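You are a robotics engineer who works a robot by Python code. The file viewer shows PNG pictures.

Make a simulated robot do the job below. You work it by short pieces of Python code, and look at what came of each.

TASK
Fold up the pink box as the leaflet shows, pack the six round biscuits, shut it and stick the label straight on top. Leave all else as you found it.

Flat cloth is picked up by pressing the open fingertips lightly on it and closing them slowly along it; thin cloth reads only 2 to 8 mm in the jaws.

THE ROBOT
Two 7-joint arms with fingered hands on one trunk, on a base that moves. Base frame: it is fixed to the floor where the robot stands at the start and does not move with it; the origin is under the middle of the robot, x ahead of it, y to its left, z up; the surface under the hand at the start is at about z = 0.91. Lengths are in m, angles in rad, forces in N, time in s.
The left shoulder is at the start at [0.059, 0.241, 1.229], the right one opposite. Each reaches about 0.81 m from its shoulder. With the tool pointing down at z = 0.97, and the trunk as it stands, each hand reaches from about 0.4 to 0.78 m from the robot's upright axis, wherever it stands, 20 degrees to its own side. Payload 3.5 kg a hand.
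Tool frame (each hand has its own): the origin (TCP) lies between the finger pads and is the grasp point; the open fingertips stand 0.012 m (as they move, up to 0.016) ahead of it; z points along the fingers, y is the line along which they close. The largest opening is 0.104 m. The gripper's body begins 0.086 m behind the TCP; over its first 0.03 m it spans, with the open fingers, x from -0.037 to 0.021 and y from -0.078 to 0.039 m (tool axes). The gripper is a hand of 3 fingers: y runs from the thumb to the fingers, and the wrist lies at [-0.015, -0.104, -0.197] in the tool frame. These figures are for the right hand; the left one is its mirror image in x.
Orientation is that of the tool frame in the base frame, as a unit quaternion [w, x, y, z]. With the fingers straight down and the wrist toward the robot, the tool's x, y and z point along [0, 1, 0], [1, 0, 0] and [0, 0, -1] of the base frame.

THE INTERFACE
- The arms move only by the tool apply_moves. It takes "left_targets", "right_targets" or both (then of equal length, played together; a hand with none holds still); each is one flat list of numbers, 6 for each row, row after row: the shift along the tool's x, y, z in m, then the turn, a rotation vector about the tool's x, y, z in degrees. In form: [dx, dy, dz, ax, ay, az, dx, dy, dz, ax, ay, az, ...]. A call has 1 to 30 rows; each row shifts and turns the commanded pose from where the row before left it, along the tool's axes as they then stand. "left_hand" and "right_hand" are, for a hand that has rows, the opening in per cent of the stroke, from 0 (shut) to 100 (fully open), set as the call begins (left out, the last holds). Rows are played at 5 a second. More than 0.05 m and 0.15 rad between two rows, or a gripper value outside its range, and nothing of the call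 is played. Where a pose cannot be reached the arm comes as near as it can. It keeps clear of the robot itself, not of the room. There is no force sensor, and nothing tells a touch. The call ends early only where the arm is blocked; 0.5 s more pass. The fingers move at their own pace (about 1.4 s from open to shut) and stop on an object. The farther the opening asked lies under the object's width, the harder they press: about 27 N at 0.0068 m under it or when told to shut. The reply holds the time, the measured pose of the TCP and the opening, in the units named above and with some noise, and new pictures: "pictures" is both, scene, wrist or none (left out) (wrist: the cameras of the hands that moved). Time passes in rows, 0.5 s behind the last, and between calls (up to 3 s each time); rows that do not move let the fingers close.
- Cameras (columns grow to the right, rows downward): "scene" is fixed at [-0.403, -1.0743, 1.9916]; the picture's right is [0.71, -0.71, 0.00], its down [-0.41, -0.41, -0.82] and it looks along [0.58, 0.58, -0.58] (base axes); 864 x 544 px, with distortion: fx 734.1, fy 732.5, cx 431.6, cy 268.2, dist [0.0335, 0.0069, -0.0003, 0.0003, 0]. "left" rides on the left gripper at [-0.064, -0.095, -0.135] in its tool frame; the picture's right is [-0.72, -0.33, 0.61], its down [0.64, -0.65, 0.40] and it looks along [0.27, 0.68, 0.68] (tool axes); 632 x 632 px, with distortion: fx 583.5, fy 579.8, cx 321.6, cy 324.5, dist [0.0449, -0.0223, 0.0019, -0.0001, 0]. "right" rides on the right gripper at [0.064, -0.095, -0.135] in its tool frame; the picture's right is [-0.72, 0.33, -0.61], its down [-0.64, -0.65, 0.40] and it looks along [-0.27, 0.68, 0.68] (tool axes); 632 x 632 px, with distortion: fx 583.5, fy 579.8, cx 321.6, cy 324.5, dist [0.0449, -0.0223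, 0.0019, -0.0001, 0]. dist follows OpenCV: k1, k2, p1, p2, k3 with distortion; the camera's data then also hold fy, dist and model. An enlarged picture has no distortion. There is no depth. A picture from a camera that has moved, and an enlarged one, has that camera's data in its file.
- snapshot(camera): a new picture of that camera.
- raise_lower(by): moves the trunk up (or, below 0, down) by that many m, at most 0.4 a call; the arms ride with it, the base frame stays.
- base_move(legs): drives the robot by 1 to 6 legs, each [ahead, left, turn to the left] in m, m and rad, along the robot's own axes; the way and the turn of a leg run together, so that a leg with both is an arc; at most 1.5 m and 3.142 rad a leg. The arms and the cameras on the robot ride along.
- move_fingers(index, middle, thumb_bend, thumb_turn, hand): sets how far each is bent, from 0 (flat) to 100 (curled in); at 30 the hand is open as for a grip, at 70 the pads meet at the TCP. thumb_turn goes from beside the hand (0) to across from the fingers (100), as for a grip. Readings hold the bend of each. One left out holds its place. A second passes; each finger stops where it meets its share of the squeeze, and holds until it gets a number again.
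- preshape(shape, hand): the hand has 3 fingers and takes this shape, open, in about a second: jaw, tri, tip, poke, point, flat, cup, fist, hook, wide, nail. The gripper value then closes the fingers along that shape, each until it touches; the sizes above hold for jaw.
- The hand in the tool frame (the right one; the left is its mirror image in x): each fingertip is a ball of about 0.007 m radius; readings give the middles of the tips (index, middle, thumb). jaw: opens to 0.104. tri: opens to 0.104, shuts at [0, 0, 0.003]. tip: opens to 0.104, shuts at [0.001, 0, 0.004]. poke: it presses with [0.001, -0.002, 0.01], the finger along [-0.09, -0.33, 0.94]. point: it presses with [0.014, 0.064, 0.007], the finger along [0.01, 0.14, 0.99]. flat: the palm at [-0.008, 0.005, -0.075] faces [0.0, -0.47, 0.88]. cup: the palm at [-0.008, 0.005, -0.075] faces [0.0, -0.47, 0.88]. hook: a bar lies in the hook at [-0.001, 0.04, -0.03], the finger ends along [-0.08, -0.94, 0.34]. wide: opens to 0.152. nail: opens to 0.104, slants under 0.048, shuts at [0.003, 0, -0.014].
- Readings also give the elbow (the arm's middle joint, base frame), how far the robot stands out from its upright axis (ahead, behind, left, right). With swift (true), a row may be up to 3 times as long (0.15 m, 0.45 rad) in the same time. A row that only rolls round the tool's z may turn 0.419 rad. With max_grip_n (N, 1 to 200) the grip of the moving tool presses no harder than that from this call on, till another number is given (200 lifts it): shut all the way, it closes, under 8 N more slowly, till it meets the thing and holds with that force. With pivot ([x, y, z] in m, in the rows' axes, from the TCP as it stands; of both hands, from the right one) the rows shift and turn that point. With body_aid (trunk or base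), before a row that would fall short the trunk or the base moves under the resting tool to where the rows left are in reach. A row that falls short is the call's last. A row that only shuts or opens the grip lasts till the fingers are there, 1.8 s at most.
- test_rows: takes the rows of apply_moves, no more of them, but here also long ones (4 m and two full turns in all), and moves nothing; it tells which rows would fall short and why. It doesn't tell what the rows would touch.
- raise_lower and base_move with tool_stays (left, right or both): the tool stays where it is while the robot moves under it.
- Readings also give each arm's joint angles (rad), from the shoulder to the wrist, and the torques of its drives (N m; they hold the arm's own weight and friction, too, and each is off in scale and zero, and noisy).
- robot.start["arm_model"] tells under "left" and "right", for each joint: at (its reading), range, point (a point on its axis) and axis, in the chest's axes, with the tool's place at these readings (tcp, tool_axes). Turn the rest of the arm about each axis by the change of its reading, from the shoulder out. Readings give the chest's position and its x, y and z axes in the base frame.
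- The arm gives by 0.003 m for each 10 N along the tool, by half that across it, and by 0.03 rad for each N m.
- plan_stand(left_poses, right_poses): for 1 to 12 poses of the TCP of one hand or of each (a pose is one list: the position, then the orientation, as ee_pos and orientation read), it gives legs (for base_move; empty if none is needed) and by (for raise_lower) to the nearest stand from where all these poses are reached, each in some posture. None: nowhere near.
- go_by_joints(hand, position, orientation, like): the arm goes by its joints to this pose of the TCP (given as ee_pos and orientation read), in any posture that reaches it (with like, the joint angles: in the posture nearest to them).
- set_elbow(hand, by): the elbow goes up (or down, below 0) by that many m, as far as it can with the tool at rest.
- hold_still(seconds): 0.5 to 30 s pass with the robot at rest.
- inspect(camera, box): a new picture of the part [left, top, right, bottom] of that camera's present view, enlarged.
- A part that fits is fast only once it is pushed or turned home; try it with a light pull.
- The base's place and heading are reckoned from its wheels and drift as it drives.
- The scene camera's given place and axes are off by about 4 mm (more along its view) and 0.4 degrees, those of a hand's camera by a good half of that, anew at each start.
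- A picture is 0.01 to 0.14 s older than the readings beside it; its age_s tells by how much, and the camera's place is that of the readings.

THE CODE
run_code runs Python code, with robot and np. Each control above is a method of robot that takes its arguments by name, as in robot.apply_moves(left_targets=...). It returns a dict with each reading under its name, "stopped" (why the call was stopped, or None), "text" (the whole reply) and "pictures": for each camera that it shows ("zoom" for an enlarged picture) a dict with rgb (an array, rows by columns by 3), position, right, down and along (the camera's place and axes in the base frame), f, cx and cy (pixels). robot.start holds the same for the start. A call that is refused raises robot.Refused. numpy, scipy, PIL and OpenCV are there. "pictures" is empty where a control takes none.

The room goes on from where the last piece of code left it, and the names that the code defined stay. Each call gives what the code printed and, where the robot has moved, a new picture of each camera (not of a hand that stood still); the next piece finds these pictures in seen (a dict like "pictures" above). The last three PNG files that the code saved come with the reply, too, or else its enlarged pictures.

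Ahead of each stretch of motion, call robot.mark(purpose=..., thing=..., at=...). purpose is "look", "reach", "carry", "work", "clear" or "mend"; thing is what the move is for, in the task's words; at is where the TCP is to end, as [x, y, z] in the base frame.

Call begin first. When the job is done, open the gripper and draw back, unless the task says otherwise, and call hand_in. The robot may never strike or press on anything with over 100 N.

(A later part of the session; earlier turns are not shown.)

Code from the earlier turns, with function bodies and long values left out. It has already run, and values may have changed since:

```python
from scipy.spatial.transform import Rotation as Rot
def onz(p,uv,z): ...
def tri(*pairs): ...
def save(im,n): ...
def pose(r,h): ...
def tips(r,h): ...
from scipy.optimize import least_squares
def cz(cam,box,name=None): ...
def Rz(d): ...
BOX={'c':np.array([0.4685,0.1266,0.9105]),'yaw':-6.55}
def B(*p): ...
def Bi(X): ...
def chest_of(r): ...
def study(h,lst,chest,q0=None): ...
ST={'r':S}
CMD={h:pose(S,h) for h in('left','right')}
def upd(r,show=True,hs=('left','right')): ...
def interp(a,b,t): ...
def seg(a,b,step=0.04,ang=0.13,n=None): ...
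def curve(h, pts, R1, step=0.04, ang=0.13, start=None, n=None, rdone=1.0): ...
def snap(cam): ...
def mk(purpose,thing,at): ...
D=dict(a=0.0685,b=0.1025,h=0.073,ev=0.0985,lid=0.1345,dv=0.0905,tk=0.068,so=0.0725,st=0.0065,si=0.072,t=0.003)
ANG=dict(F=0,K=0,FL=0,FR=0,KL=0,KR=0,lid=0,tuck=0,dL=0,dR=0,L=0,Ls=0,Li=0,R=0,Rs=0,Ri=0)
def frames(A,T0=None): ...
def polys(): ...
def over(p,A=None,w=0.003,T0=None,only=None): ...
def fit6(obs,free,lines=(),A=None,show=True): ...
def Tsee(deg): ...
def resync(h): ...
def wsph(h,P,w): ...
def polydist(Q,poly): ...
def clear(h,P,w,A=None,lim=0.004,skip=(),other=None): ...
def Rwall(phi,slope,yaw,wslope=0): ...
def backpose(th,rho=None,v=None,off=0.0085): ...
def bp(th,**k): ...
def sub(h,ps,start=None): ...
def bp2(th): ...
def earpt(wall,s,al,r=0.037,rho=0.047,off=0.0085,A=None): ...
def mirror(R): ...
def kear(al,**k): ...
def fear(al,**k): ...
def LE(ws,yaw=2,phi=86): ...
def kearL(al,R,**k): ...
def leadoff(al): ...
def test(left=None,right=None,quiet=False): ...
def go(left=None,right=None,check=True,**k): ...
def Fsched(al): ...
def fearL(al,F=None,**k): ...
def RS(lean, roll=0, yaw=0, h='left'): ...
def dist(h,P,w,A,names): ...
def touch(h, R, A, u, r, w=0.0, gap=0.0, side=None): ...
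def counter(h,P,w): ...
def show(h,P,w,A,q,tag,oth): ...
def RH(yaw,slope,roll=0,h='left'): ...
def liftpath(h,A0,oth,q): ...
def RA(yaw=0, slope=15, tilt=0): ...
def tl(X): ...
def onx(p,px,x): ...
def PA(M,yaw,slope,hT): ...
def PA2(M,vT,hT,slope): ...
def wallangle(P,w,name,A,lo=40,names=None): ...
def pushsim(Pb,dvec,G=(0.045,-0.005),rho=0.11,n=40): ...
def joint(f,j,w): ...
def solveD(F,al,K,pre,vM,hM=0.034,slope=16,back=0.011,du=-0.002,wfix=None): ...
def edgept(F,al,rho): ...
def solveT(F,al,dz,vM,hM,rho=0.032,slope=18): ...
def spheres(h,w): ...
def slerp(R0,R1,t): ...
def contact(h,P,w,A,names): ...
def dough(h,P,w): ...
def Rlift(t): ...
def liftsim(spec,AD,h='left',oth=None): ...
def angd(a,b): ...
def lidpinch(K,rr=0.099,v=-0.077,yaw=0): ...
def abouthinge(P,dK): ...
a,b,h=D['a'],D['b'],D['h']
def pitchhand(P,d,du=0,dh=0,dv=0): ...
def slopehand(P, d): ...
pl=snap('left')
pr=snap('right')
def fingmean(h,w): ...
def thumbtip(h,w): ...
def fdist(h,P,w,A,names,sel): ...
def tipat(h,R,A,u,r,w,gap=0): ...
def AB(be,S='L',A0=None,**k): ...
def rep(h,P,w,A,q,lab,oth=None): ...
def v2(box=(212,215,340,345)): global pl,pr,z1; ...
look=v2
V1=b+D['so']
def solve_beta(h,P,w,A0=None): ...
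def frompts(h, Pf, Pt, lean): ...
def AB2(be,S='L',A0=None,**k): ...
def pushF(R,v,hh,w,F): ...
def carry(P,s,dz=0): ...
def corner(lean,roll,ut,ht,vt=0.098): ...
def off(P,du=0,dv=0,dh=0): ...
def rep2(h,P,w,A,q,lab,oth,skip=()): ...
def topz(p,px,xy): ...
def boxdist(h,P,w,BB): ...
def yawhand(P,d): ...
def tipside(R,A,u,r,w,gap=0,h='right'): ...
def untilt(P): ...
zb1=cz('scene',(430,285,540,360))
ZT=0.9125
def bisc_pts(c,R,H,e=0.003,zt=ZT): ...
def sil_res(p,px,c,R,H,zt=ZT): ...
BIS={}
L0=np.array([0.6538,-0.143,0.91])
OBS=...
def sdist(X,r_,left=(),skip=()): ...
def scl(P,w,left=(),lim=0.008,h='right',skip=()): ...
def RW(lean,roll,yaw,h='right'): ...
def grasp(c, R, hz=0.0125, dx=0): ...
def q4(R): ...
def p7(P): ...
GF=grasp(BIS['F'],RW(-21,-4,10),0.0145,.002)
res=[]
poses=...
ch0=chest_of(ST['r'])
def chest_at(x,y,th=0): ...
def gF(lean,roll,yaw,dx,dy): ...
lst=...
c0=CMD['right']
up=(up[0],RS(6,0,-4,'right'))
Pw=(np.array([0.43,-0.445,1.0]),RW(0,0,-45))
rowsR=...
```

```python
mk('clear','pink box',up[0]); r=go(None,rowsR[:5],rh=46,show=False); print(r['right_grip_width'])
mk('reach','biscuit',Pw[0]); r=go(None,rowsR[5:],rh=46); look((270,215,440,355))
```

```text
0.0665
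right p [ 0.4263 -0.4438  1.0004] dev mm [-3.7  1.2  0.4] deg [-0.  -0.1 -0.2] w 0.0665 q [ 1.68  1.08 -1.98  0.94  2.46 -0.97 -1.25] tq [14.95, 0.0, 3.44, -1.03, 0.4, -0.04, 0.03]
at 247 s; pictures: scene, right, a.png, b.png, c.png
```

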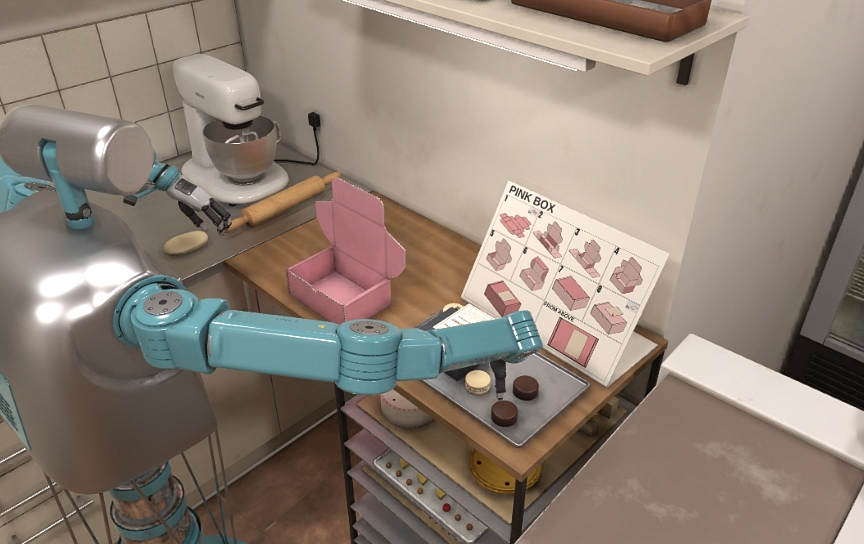

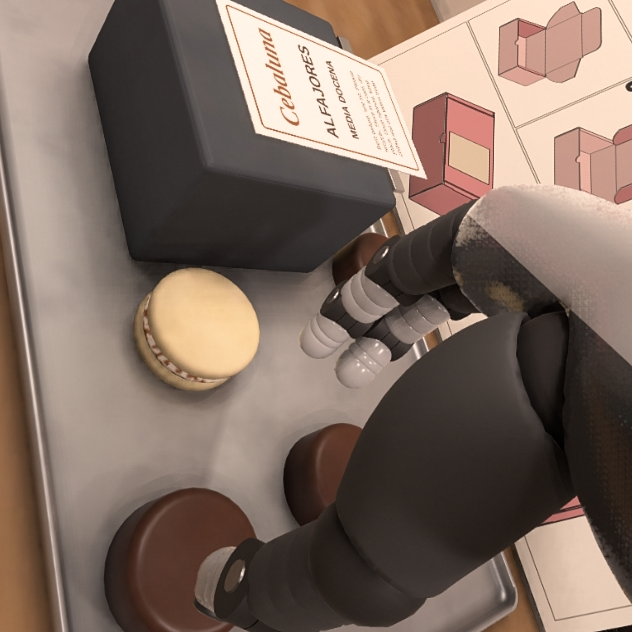

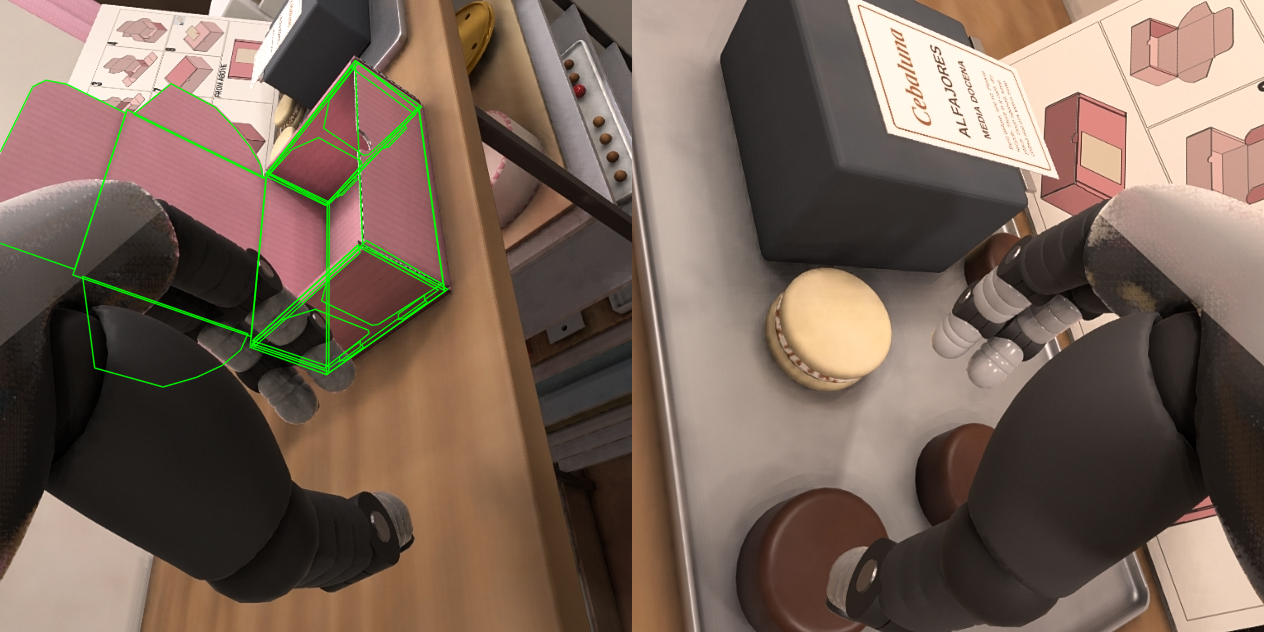

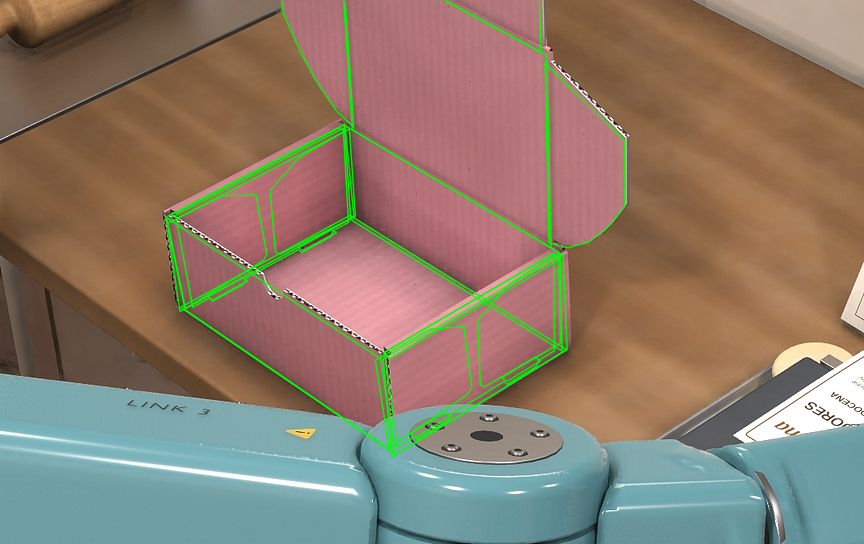

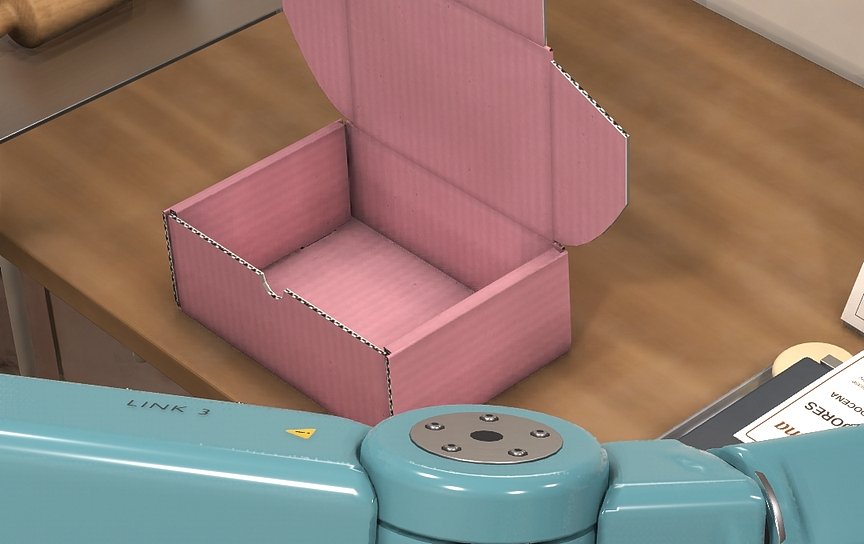

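```python
pr0=pr; pl0=pl; z2=cz('left',(262,130,368,236)); save(z2['rgb'],'a.png')
print('label corners',[np.round(tri([(pr0,a_),(zb1,b_)])[0],4) if False else 0 for a_,b_ in[]])
sD=least_squares(lambda x:sil_res(pr0,[(134,335),(259,330),(195,268),(195,391),(150,372),(245,365),(150,295),(240,288)],x[:2]/1000,*BIS['D'][2:]),BIS['D'][:2]*1000,diff_step=1e-4); print('D by hand cam',sD.x/1000,np.round(sD.fun,1),BIS['D'])
mk('reach','biscuit',Pw[0]); r=robot.base_move(legs=[[0.138,-0.129,float(np.radians(12))]],tool_stays='right'); print(r['text'][:300]); upd(r); print(r['robot x, y, heading'],r['chest position'])
look((270,215,440,355))
```

```text
label corners []
D by hand cam [ 0.4518 -0.3752] [-0.2 -0.9 -1.  -0.7 -2.4  1.2  1.1 -2.4] [ 0.4542 -0.3721  0.026   0.0215]
clock: 251.4
left_ee_pos: [0.3781, 0.2976, 1.0585]
left_orientation: [0.045, 0.944, 0.292, 0.149]
left_grip_width: 0.0376
left_shape: jaw
left_bend: [56.0, 56.0, 55.0, 100.0]
left_fingertips: [[-0.0051, 0.0254, 0.0041], [0.0107, 0.0246, 0.0041], [0.0001, -0.026, 0.0033]]
left_joint angles: [1.18, 1.
left p [0.3781 0.2976 1.0585] dev mm [ 78.1 -32.4  -1.5] deg [ 0.1  0.1 12.3] w 0.0376 q [ 1.18  1.53 -1.26  2.14  1.86 -0.66 -0.87] tq [6.43, 4.05, 5.86, 1.16, 0.32, 0.66, 0.04]
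right p [ 0.43   -0.4422  1.0008] dev mm [0.  2.8 0.8] deg [ 0.  -0.3 -0. ] w 0.0665 q [ 1.83  2.01 -1.98  2.12  1.72 -0.83 -0.59] tq [1.17, -2.76, 4.1, 0.9, 0.21, 0.3, 0.05]
[0.0389, -0.0708, 0.215] [0.0671, -0.0678, 1.2813]
at 251 s; pictures: scene, right, left, a.png, b.png, c.png
```

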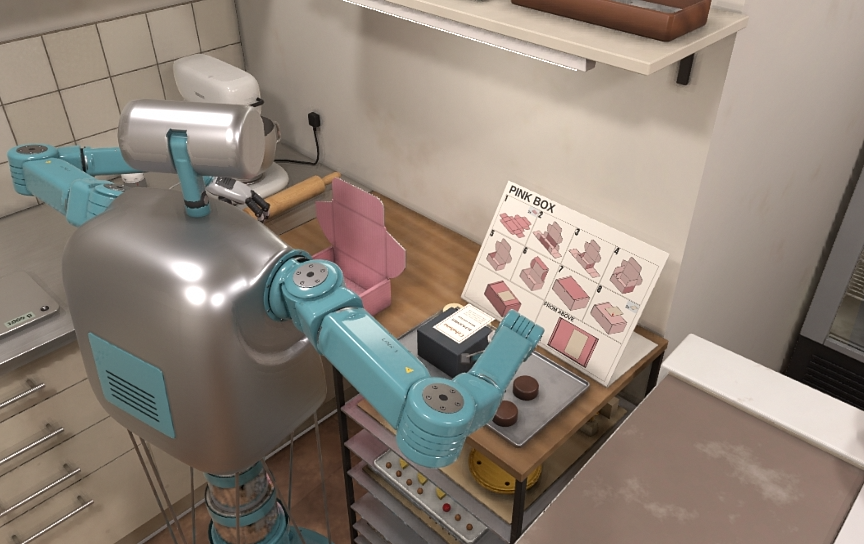

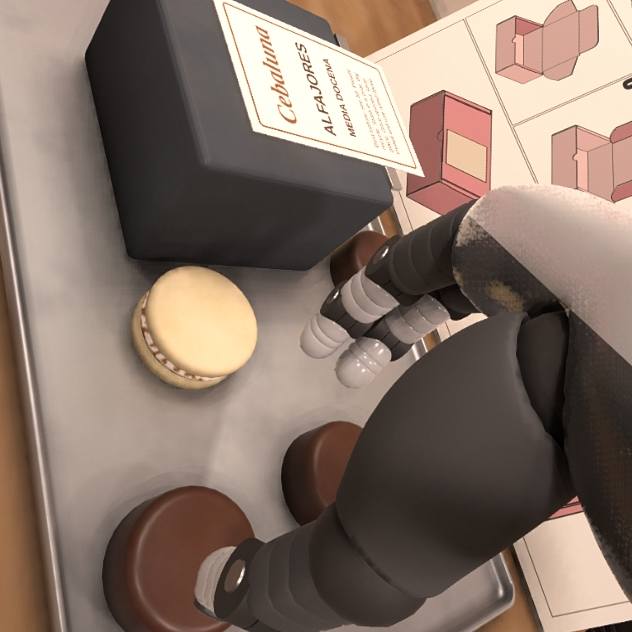

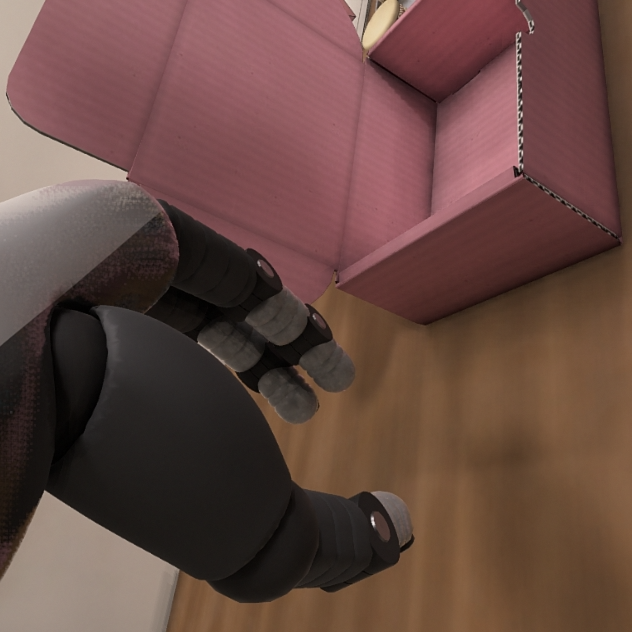

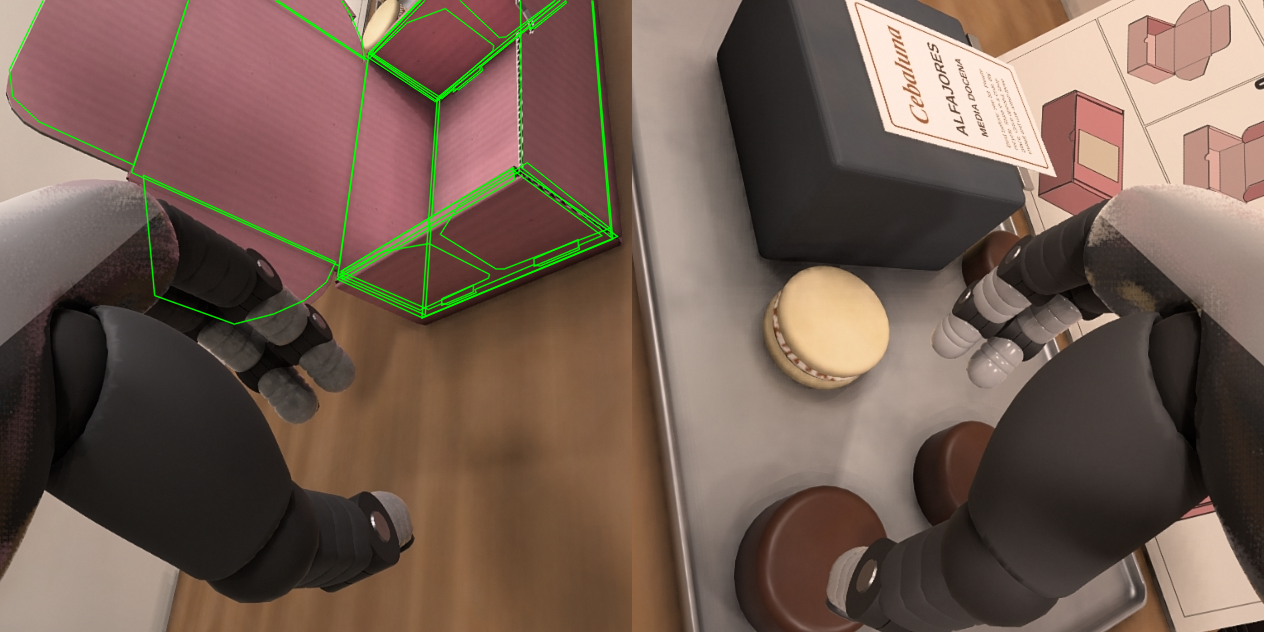

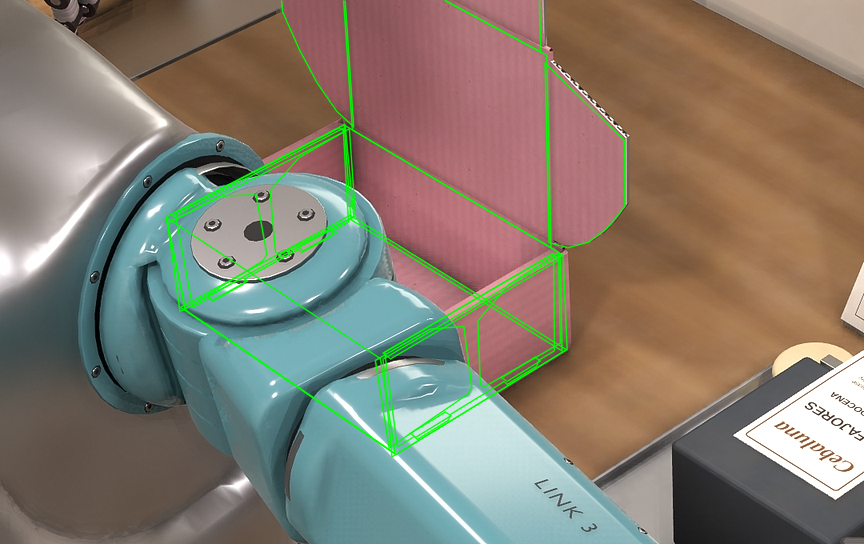

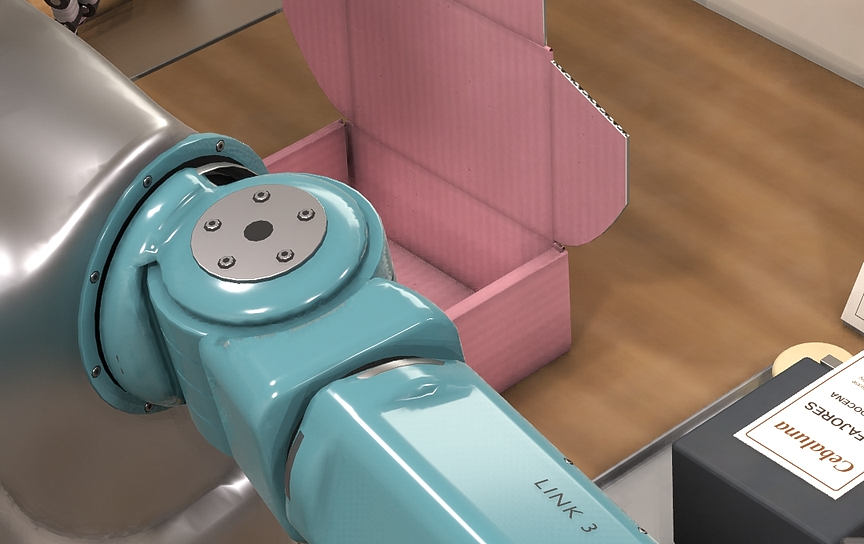

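```python
CMD['left']=(pose(ST['r'],'left')[0],Rz(np.degrees(0.215-0.001))@CMD['left'][1]); CMD['left']=resync('left'); CMD['right']=resync('right')
def cyl(p,px,c0,zt=ZT):
    s_=least_squares(lambda x:sil_res(p,px,x[:2]/1000,.026,.022,zt),np.array(c0[:2])*1000,diff_step=1e-4); return s_.x/1000,np.round(s_.fun,1)
print('D',cyl(pr,[(132,333),(257,328),(193,266),(193,389),(148,370),(243,363),(148,293),(238,286)],BIS['D']),BIS['D'][:2])
print('C',cyl(pr,[(103,570),(190,486),(125,517),(240,510),(120,625)],BIS['C']),BIS['C'][:2])
print('B',cyl(pr,[(281,475),(335,421),(297,438),(300,523)],BIS['B']),BIS['B'][:2])
print('A',cyl(pr,[(330,265),(368,231),(340,245)],BIS['A']),BIS['A'][:2])
for a_,b_ in[((253,132),(246,425)),((422,175),(507,243)),((381,66),(316,135))]: print('label',tri((pr,a_),(zb1,b_)),onz(pr,a_,.984),onz(zb1,b_,.984))
print('disp',onz(pr,(129,260),ZT),onz(pr,(305,269),ZT),onz(pr,(201,163),.984),onz(pr,(85,58),.984))
obs=[(pl,'L',(-.0703,V1,0),(523,177)),(pl,'L',(-.0703,b,0),(620,242)),(pl,'L',(.0703,V1,0),(335,286)),(pl,'L',(.0703,b,0),(425,324)),(pl,'base',(a-.0015,-.094,.003),(437,102)),(pl,'lid',(a+h+D['lid'],.092,.003),(127,177))]
c_s=BOX['c'].copy(); y_s=BOX['yaw']; fit6(obs,['x','y','yaw','K']); print('was',c_s,y_s)
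z2=cz('left',(420,30,526,136)); save(z2['rgb'],'a.png')
```

```text
resync left [-0.1  0.6  0.3]
resync right [0.5 1.9 0.8]
D (array([ 0.4568, -0.3708]), array([-0.3, -1. , -1.2, -0.8, -2.4,  0.8,  0.7, -2.5])) [ 0.4542 -0.3721]
C (array([ 0.4283, -0.4658]), array([ 0.2,  0.1, -0.2,  0.1, -0. ])) [ 0.4251 -0.4667]
B (array([ 0.514 , -0.4507]), array([-0.5,  0.3,  0.1,  0.6])) [ 0.5095 -0.4529]
A (array([ 0.5899, -0.3355]), array([ 0.4,  0.5, -0.7])) [ 0.5859 -0.3388]
label (array([ 0.454 , -0.3195,  0.9969]), [0.0008, 0.0008]) [ 0.4675 -0.3061  0.984 ] [ 0.4641 -0.3097  0.984 ]
label (array([ 0.5716, -0.314 ,  0.9915]), [0.0015, 0.0015]) [ 0.5851 -0.3044  0.984 ] [ 0.5789 -0.3101  0.984 ]
label (array([ 0.5664, -0.244 ,  0.9959]), [0.0003, 0.0003]) [ 0.587  -0.2253  0.984 ] [ 0.5782 -0.2343  0.984 ]
disp [ 0.4371 -0.3319  0.9125] [ 0.5453 -0.3293  0.9125] [ 0.4364 -0.3289  0.984 ] [ 0.3992 -0.2929  0.984 ]
c [0.4429 0.0603 0.9097] yaw 0.43 {'pit': 0.0, 'rol': 0.0} {'K': 87.1} res mm [0.1 0.4 1.6 1.9 2.4 0.9]
was [0.4442 0.0586 0.9097] 0.35242954168722473
at 251 s; pictures: scene, a.png
```

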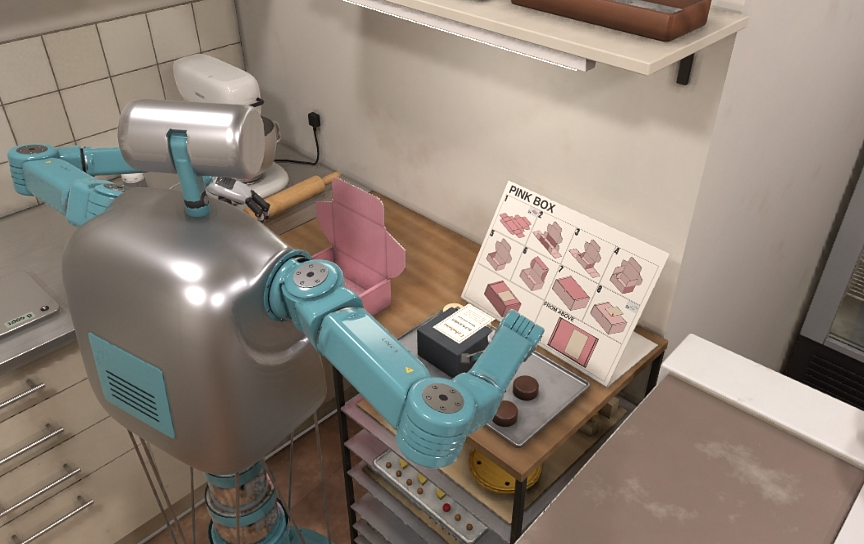

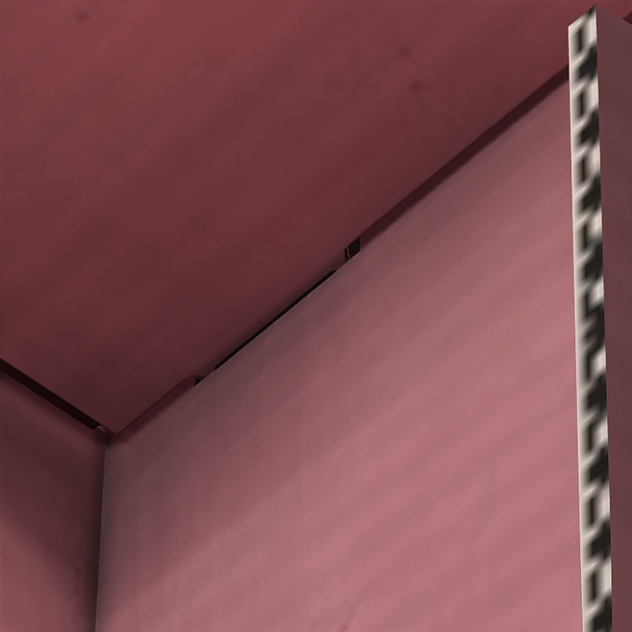

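```python
OFFS=np.array([0.003,0.0015])
for k in BIS: BIS[k][:2]+=OFFS
for k in OBS: OBS[k]=OBS[k]+np.r_[OFFS,0]
OBS['label']=np.array([[0.464,-0.3095,0.984],[0.581,-0.231,0.989]]); OBS['disp'][1,2]=0.987; OBS['plate'][1,2]=0.988; L0=L0+np.r_[OFFS,0]
n_,C0,r0_=spheres('right',0.062)
def layout_score(x,show=False):
    c=x[:6].reshape(3,2); ya=x[6:]; ms=[]
    for i in range(3):
        R=RW(0,0,ya[i])
        for lay,hz in((0,.003),(1,.025)):
            X=np.r_[c[i],hz+.0125]+(C0-[-.0012,0,.003])@R.T
            low=X[:,2]<0.076+r0_*0.7
            m=min((0.094-np.abs(X[low,1])-r0_[low]).min(),(0.067-np.abs(X[low,0])-r0_[low]).min(),(0.071-X[~low,0]-r0_[~low]).min()); ms.append(m)
            for j in range(3):
                if j!=i: ms.append((np.hypot(np.maximum(np.hypot(*(X[:,:2]-c[j]).T)-.026,0),np.maximum(X[:,2]-hz-.022,0))-r0_).min())
        ms+=[0.089-abs(c[i,1])-.026-.003, c[i,0]+0.0625-.026-.003, 0.067-c[i,0]-.026]
        for j in range(i): ms.append(np.linalg.norm(c[i]-c[j])-.052)
    return min(ms)
from scipy.optimize import differential_evolution
s_=differential_evolution(lambda x:-layout_score(x),[(-.04,.04),(.02,.06),(-.04,.04),(-.02,.02),(-.04,.04),(-.06,-.02)]+[(-65,10)]*3,maxiter=60,popsize=10,seed=1,tol=1e-3); print(np.round(s_.x,3),-s_.fun)
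print(layout_score(np.array([-.024,.034,.028,-.004,-.024,-.042,0,-25,0])))
```

```text
[  0.026   0.03   -0.027   0.008   0.001  -0.048 -14.279 -10.087 -56.393] 0.005471705323681655
-0.004607313438206936
at 251 s; pictures: none, as the robot has not moved
```

```python
def layout_score(x,show=False):
    c=x[:6].reshape(3,2); ya=x[6:]; ms={}
    for i in range(3):
        for lay,hz in((0,.003),(1,.025)):
            R=RW(-13,-6,ya[3]) if (i,lay)==(2,1) else RW(0,0,ya[i])
            X=np.r_[c[i],hz+.0125]+(C0-[-.0012,0,.003])@R.T
            low=X[:,2]<0.076+r0_*0.7
            ms[i,lay,'side']=(0.094-np.abs(X[low,1])-r0_[low]).min(); ms[i,lay,'fb']=(0.067-np.abs(X[low,0])-r0_[low]).min(); ms[i,lay,'lid']=(0.070-X[~low,0]-r0_[~low]).min()-.003
            for j in range(i): ms[i,lay,j]=(np.hypot(np.maximum(np.hypot(*(X[:,:2]-c[j]).T)-.026,0),np.maximum(X[:,2]-.047,0))-r0_).min()
        ms[i,'flap']=0.089-abs(c[i,1])-.026-.002; ms[i,'tuck']=c[i,0]+0.0625-.026-.002; ms[i,'back']=0.067-c[i,0]-.026
        for j in range(i): ms[i,'gap',j]=np.linalg.norm(c[i]-c[j])-.052
    if show: print({k:round(v*1000) for k,v in ms.items() if v<0.012})
    return min(ms.values())
for bnds in ([(-.04,.04),(.02,.06),(-.04,.04),(-.02,.02),(-.04,.04),(-.06,-.02)],[(-.04,.04),(.02,.06),(-.04,.04),(-.06,-.02),(-.04,.04),(-.02,.02)],[(-.04,.04),(-.02,.02),(-.04,.04),(.02,.06),(-.04,.04),(-.06,-.02)]):
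    s_=differential_evolution(lambda x:-layout_score(x),bnds+[(-60,10),(-70,10),(-85,10),(-85,10)],maxiter=80,popsize=10,seed=2,tol=1e-3); print(np.round(s_.x,3),-s_.fun); layout_score(s_.x,True)
```

```text
[ -0.027   0.035   0.022   0.003  -0.007  -0.053 -27.873 -16.234 -83.418 -84.807] 0.006644071574287154
{(0, 0, 'side'): 8, (0, 0, 'fb'): 7, (0, 1, 'side'): 8, (0, 1, 'fb'): 10, (0, 'tuck'): 8, (1, 0, 'fb'): 8, (1, 0, 'lid'): 9, (1, 1, 'fb'): 9, (1, 1, 'lid'): 8, (1, 'gap', 0): 7, (2, 0, 'fb'): 7, (2, 0, 1): 8, (2, 1, 'fb'): 7, (2, 1, 'lid'): 10, (2, 'flap'): 8, (2, 'gap', 1): 11}
[ -0.016   0.052  -0.002  -0.058  -0.002  -0.002 -59.595 -63.135 -68.537 -41.635] 0.003261859677976188
{(0, 0, 'side'): 3, (0, 0, 'fb'): 4, (0, 1, 'side'): 3, (0, 1, 'fb'): 4, (0, 'flap'): 9, (1, 0, 'side'): 6, (1, 0, 'fb'): 7, (1, 1, 'side'): 8, (1, 1, 'fb'): 9, (1, 1, 'lid'): 7, (1, 'flap'): 3, (2, 0, 'fb'): 6, (2, 1, 'fb'): 4, (2, 1, 'lid'): 5, (2, 1, 0): 6, (2, 1, 1): 3, (2, 'gap', 0): 3, (2, 'gap', 1): 4}
[ -0.028   0.001  -0.003   0.054  -0.009  -0.054 -15.87  -69.711 -58.098 -78.416] 0.00648700129426188
{(0, 0, 'fb'): 11, (0, 'tuck'): 7, (1, 0, 'side'): 7, (1, 0, 'fb'): 8, (1, 0, 0): 7, (1, 1, 'side'): 7, (1, 1, 'fb'): 9, (1, 1, 'lid'): 8, (1, 1, 0): 9, (1, 'flap'): 7, (1, 'gap', 0): 6, (2, 0, 'side'): 7, (2, 0, 'fb'): 11, (2, 1, 'fb'): 6, (2, 1, 'lid'): 9, (2, 'flap'): 7, (2, 'gap', 0): 6}
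at 251 s; pictures: none, as the robot has not moved
```

```python
SLOT=[(-.027,.035,-28),(.022,.003,-16),(-.007,-.053,-83)]
LEFT=set('ABCDEF'); INBOX=[]
def chk(rows_,w,held=False,lim=0.005,skipb=''):
    out=[]
    for i,P in enumerate(rows_):
        c=clear('right',P,w,ANG,lim,skip=('base',)); c='; '.join(x for x in c.split('; ') if not x.startswith('table/') or int(x.split()[-1])<2)
        s=scl(P,w,[k for k in LEFT if k not in skipb],lim)[1]
        n,X,r_=wsph('right',P,w); Xb=Bi(X)
        for (u,v,ht) in INBOX:
            d=np.hypot(np.maximum(np.hypot(Xb[:,0]-u,Xb[:,1]-v)-.026,0),np.maximum(Xb[:,2]-ht,0))-r_
            if d.min()<lim: s+=' inbox/%s %.0f'%(n[d.argmin()],d.min()*1000)
        if held:
            cb=P[0]+P[1]@[-.0012,0,.003]; t=np.linspace(0,2*np.pi,16); Xs=np.vstack([np.c_[cb[0]+.026*np.cos(t),cb[1]+.026*np.sin(t),np.full(16,cb[2]+dz)] for dz in(-.0125,.0095)])
            o=sdist(Xs,np.zeros(32),[k for k in LEFT if k not in skipb]); s+=''.join(' HELD:%s %.0f'%(k,v.min()*1000) for k,v in o.items() if v.min()<lim and not(k.startswith('rim') and cb[2]<.93))
            T=frames(ANG); Xq=Bi(Xs)
            for k,poly in polys().items():
                if k in('F','K','Li','Ri','Ls','Rs','lid','dR','tuck'):
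                    d=polydist((Xq-T[k][1])@T[k][0],poly)
                    if d.min()<lim: s+=' HELD:%s %.0f'%(k,d.min()*1000)
        if c or s: out.append((i,np.round(P[0],3).tolist(),c,s))
    for o in out: print(*o)
    return out
def slotpose(i,layer,lean=0,roll=0,hz=.0125,extra=.001):
    u,v,ya=SLOT[i]; R=RS(lean,roll,ya,'right'); return (B(u,v,.003+layer*.022+hz+extra)-R@[-.0012,0,.003],R)
def up_(P,d): return (P[0]+[0,0,d],P[1])
def carry_rows(G,Pp,via=None):
    a_=up_(G,.03); top=(np.r_[Pp[0][:2],1.012],Pp[1]); mid=via or [G[0]+[0,0,.16],np.array([min(Pp[0][0],.43),-.12,1.06]),np.r_[Pp[0][:2]+[0,-.005],1.075]]
    rows_=[up_(G,.008),a_]+curve('right',mid+[top[0]],Pp[1],0.046,start=a_,rdone=0.9)
    return rows_+seg(top,up_(Pp,.012),.03)+[up_(Pp,.004),Pp]
G=grasp(BIS['C'],RW(0,0,-28))
rows1=curve('right',[G[0]+[0,0,.06],G[0]+[0,0,.03]],G[1],0.03)+[up_(G,.012),G]
chk(rows1,.07,skipb='C'); t=test(None,rows1)
Pp=slotpose(0,0); rows2=carry_rows(G,Pp); print(len(rows2)); chk(rows2,.052,True,skipb='C'); print([round(P[0][2],3) for P in rows2])
```

```text
5 every row is in reach
21
[np.float64(0.936), np.float64(0.958), np.float64(0.998), np.float64(1.023), np.float64(1.038), np.float64(1.047), np.float64(1.054), np.float64(1.058), np.float64(1.06), np.float64(1.061), np.float64(1.061), np.float64(1.06), np.float64(1.057), np.float64(1.052), np.float64(1.041), np.float64(1.012), np.float64(0.988), np.float64(0.965), np.float64(0.941), np.float64(0.933), np.float64(0.929)]
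at 251 s; pictures: scene
```

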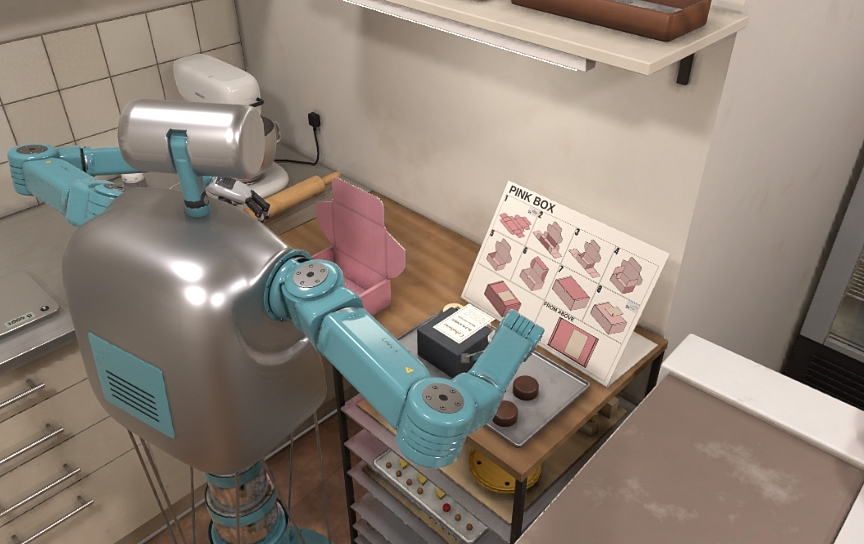

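```python
mk('reach','biscuit',G[0]); r=go(None,rows1,rh=46); pa=snap('right')
r=go(None,[G],rh=0,max_grip_n=9); print(r['clock'],r['right_fingertips'])
save(pa['rgb'],'a.png')
```

```text
right p [ 0.4276 -0.4636  0.9277] dev mm [ 0.5  1.1 -0.3] deg [ 0.2 -0.3 -0.1] w 0.0665 q [ 1.88  1.87 -2.26  1.84  2.05 -0.78 -1.23] tq [2.58, -2.4, 4.36, 1.22, 0.4, -0.03, 0.11]
right p [ 0.4276 -0.4637  0.9276] dev mm [ 0.5  1.  -0.4] deg [ 0.2 -0.3 -0.1] w 0.0448 q [ 1.88  1.87 -2.26  1.84  2.05 -0.78 -1.23] tq [2.9, -3.52, 4.28, 0.81, 0.42, -0.03, 0.06]
255.0 [[0.0061, 0.0282, 0.0042], [-0.0111, 0.0293, 0.004], [-0.0002, -0.0326, 0.0035]]
at 255 s; pictures: scene, right, a.png
```

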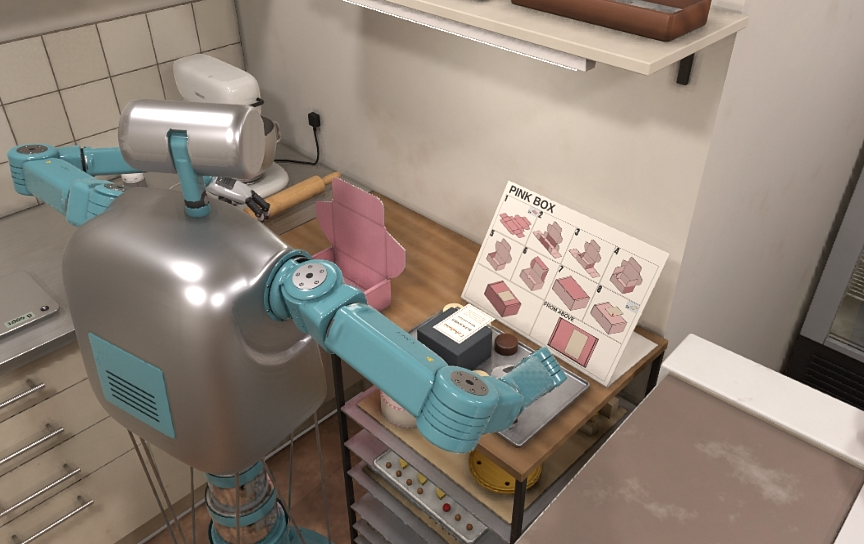

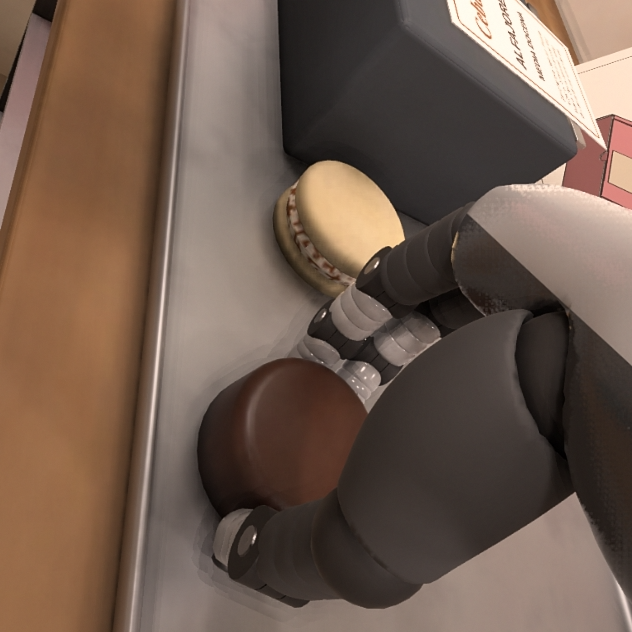

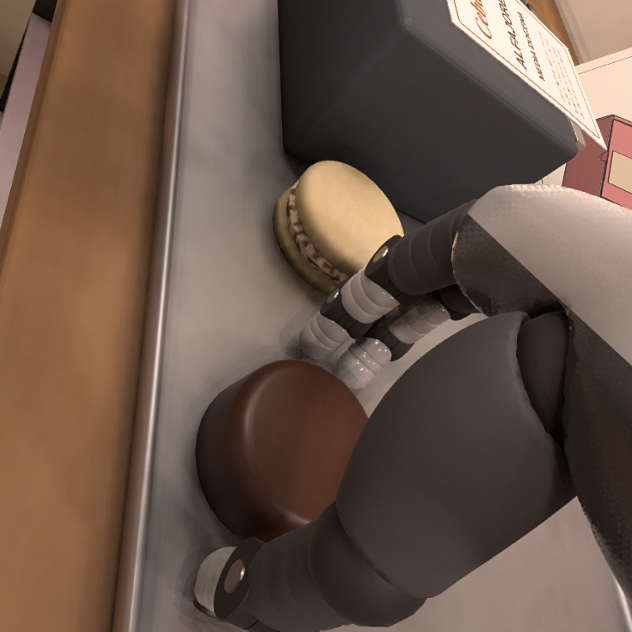

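```python
mk('carry','biscuit',Pp[0]); r=go(None,rows2,rh=0); LEFT.discard('C'); look((270,215,440,355)); print(Bi(tips(ST['r'],'right')))
```

```text
right p [0.4144 0.0963 0.9297] dev mm [-0.2  0.7  0.5] deg [ 0.2 -0.3 -0.1] w 0.0434 q [ 1.44  0.19 -1.87  1.78  0.71 -0.9   1.08] tq [15.24, -1.24, 4.74, 0.89, -0.44, 0.16, 0.05]
[[-0.0203  0.064   0.0159]
 [-0.0047  0.0558  0.0164]
 [-0.0434  0.0074  0.0163]]
at 260 s; pictures: scene, right, a.png, b.png, c.png
```

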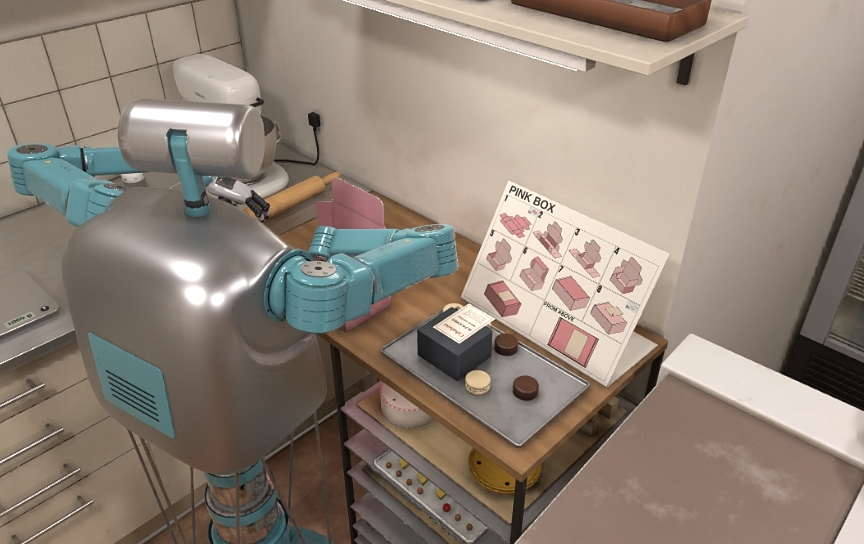

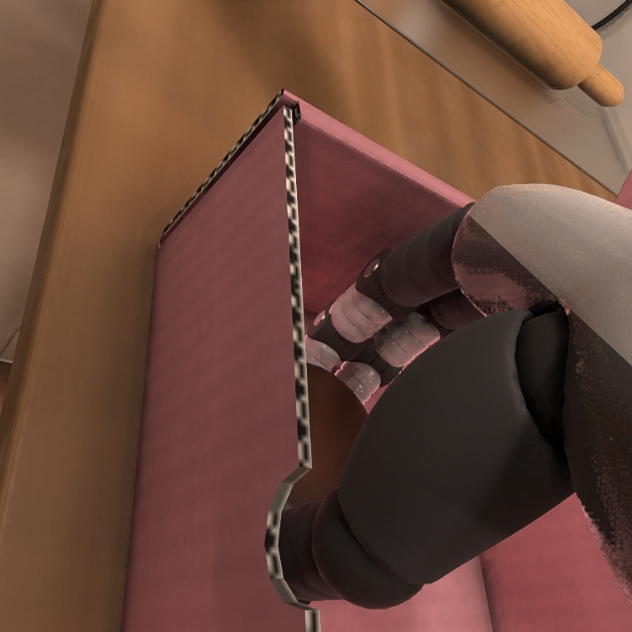

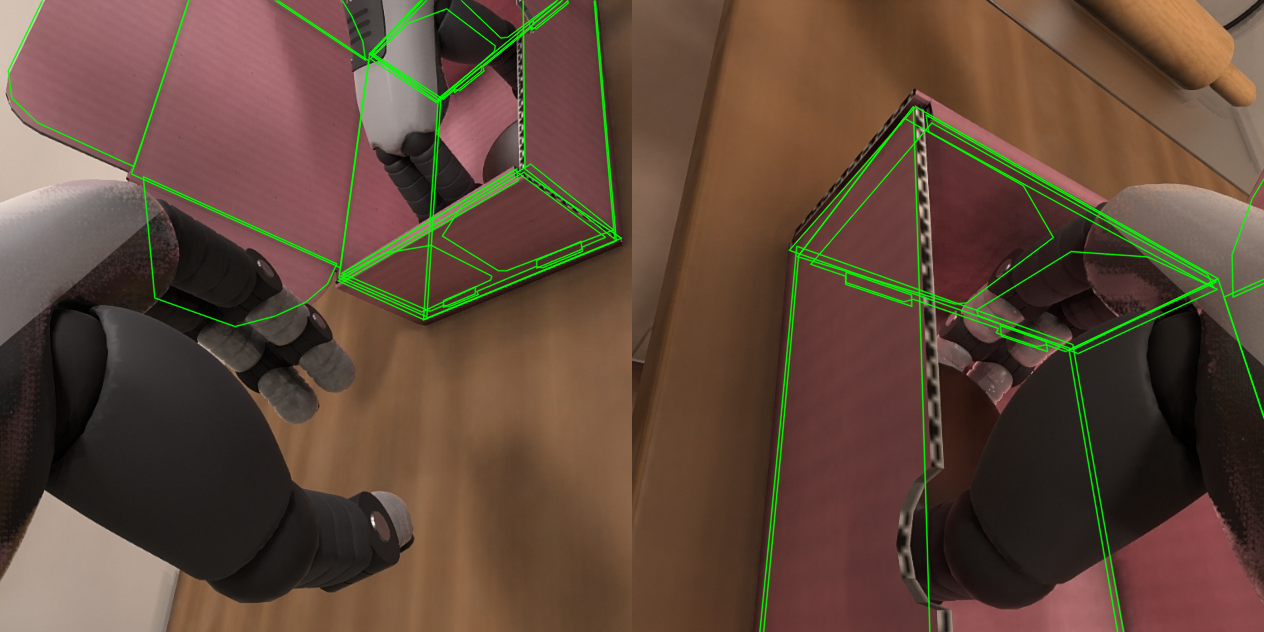

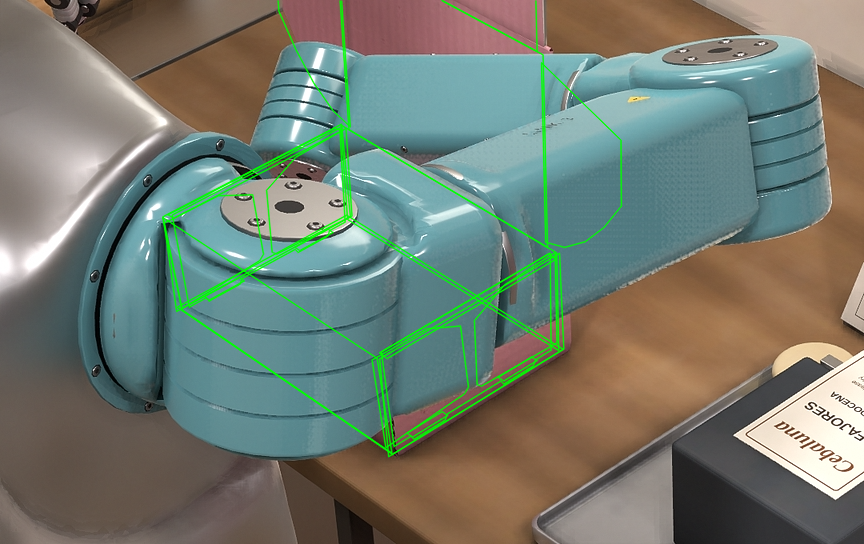

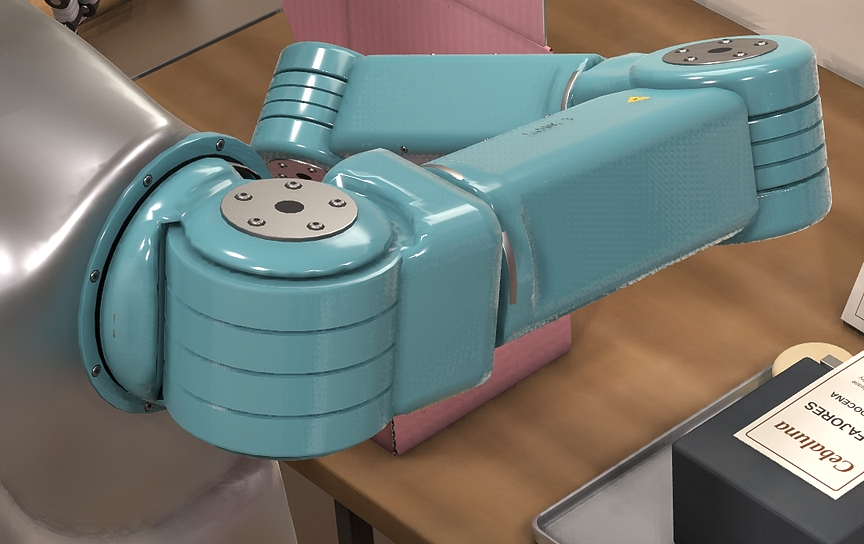

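```python
def release_rows():
    P=up_(CMD['right'],-.0012); return [P,P,P]
def fetch_rows(P0,G,via=None,stop=0.03):
    a_=(np.r_[P0[0][:2],0.975],P0[1]); top=up_(G,stop)
    mid=via or [np.r_[P0[0][:2],1.085],np.array([min(P0[0][0],.43),-.12,1.055]),G[0]+[0,0,.17]]
    return seg(P0,a_,.03)+curve('right',mid+[top[0]],G[1],0.046,start=a_,rdone=0.85)
print('D now',cyl(pa,[(274,215),(330,161),(403,235),(296,268),(290,180),(380,188)],BIS['D']),BIS['D'])
G=grasp(BIS['D'],RW(0,0,-72)); rel=release_rows(); rows1=fetch_rows(rel[-1],G); print(len(rows1))
chk(rows1[:3],.062); chk(rows1[3:]+[up_(G,.012),G],.068,lim=.008,skipb='D'); t=test(None,rel+rows1+[G])
```

```text
D now (array([ 0.4555, -0.3675]), array([ 0.5,  2.1, -1.7, -0.6, -2.8, -1. ])) [ 0.4572 -0.3706  0.026   0.0215]
15
10 [0.455, -0.359, 0.999]  disp/itip 5
11 [0.457, -0.369, 0.958]  disp/iPIP 8
12 [0.457, -0.369, 0.94]  disp/iPIP 7
13 [0.457, -0.369, 0.928]  disp/iPIP 7
19 right hand would fall short: row 12, 13, 14 (row 12: joint 4 at its end (1 is at the shoulder); short by 0.033 m and 0.052 rad; another posture of the arm reaches the last pose; with body_aid the robot looks for a place from which the rows are in reach)
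at 260 s; pictures: scene
```

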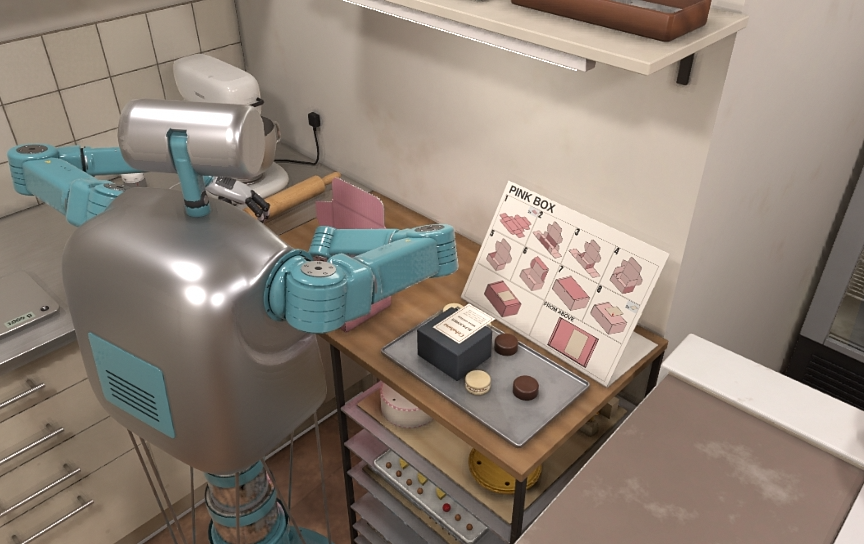

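```python
BIS['D'][:2]=[0.4565,-0.3695]
def timed(rows_,R0,R1,s0,s1):
    n=len(rows_); return [(P[0],interp((P[0],R0),(P[0],R1),float(np.clip(((i+1)/n-s0)/(s1-s0),0,1)))[1]) for i,P in enumerate(rows_)]
SH=np.array([0.147,-0.293,1.229])
def wsd(rows_): return [round(float(np.linalg.norm(P[0]+P[1]@[-.015,-.104,-.197]-SH)),2) for P in rows_]
G=grasp(BIS['D'],RW(0,0,-76)); P0=rel[-1]; a_=(np.r_[P0[0][:2],0.975],P0[1])
mid=curve('right',[np.r_[P0[0][:2],1.075],np.array([.43,-.10,1.05]),np.array([.51,-.30,1.03]),np.array([.475,-.40,1.09]),G[0]+[0,-.003,.03]],G[1],0.046,start=a_)
mid=timed(mid,P0[1],G[1],0.45,1.0); rows1=seg(P0,a_,.03)+mid; print(len(rows1),wsd(rows1))
chk(rows1[:3],.062); chk(rows1[3:]+[up_(G,.012),G],.068,lim=.008,skipb='D'); t=test(None,rel+rows1+[G])
```

```text
15 [0.38, 0.38, 0.36, 0.33, 0.31, 0.29, 0.28, 0.28, 0.27, 0.26, 0.26, 0.26, 0.27, 0.26, 0.25]
19 every row is in reach
at 260 s; pictures: scene
```

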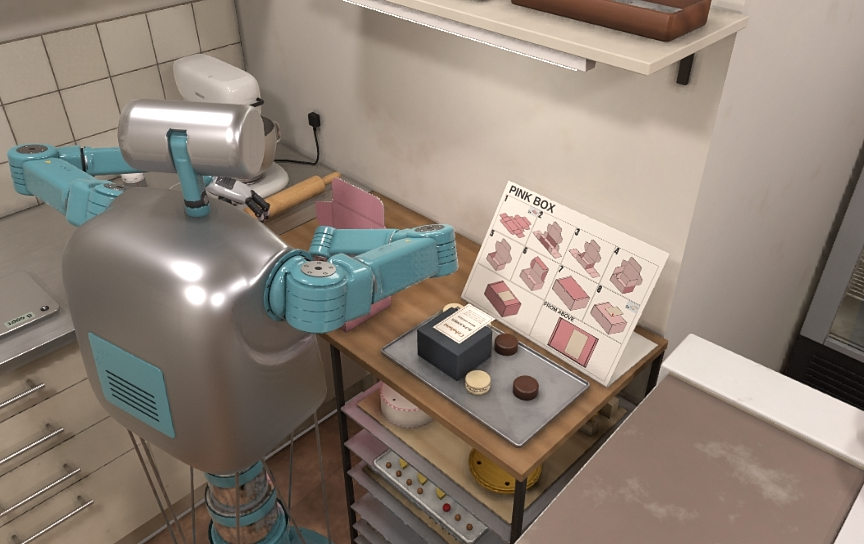

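```python
mk('clear','biscuit',a_[0]); r=go(None,rel,rh=40,show=False); print('opened',r['right_grip_width']); r=go(None,rows1[:2],rh=40,show=False); pin=snap('right')
mk('reach','biscuit',G[0]); r=go(None,rows1[2:]+[up_(G,.012),G],rh=45); pa=snap('right'); pl=snap('left')
r=go(None,[G],rh=0,max_grip_n=9); print(r['right_fingertips']); INBOX=[(*SLOT[0][:2],.025)]
save(np.hstack([pin['rgb'],pa['rgb']]),'a.png'); save(over(pl,ANG,only=('F','Ls','base')),'b.png')
```

```text
opened 0.0603
right p [ 0.4563 -0.3683  0.9269] dev mm [ 0.1  0.  -1.1] deg [ 0.   0.  -0.2] w 0.0692 q [ 1.64  1.66 -2.22  2.31  0.43 -0.71  1.16] tq [4.51, 0.62, 3.6, 1.67, -0.25, 0.11, -0.05]
right p [ 0.4562 -0.3684  0.9272] dev mm [-0.  -0.1 -0.8] deg [-0.2 -0.  -0. ] w 0.0455 q [ 1.64  1.66 -2.21  2.31  0.43 -0.71  1.16] tq [4.43, -0.13, 3.54, 1.72, -0.38, 0.13, 0.07]
[[0.0057, 0.0272, 0.0042], [-0.0106, 0.0284, 0.0036], [0.0, -0.0344, 0.003]]
at 266 s; pictures: scene, right, a.png, b.png
```

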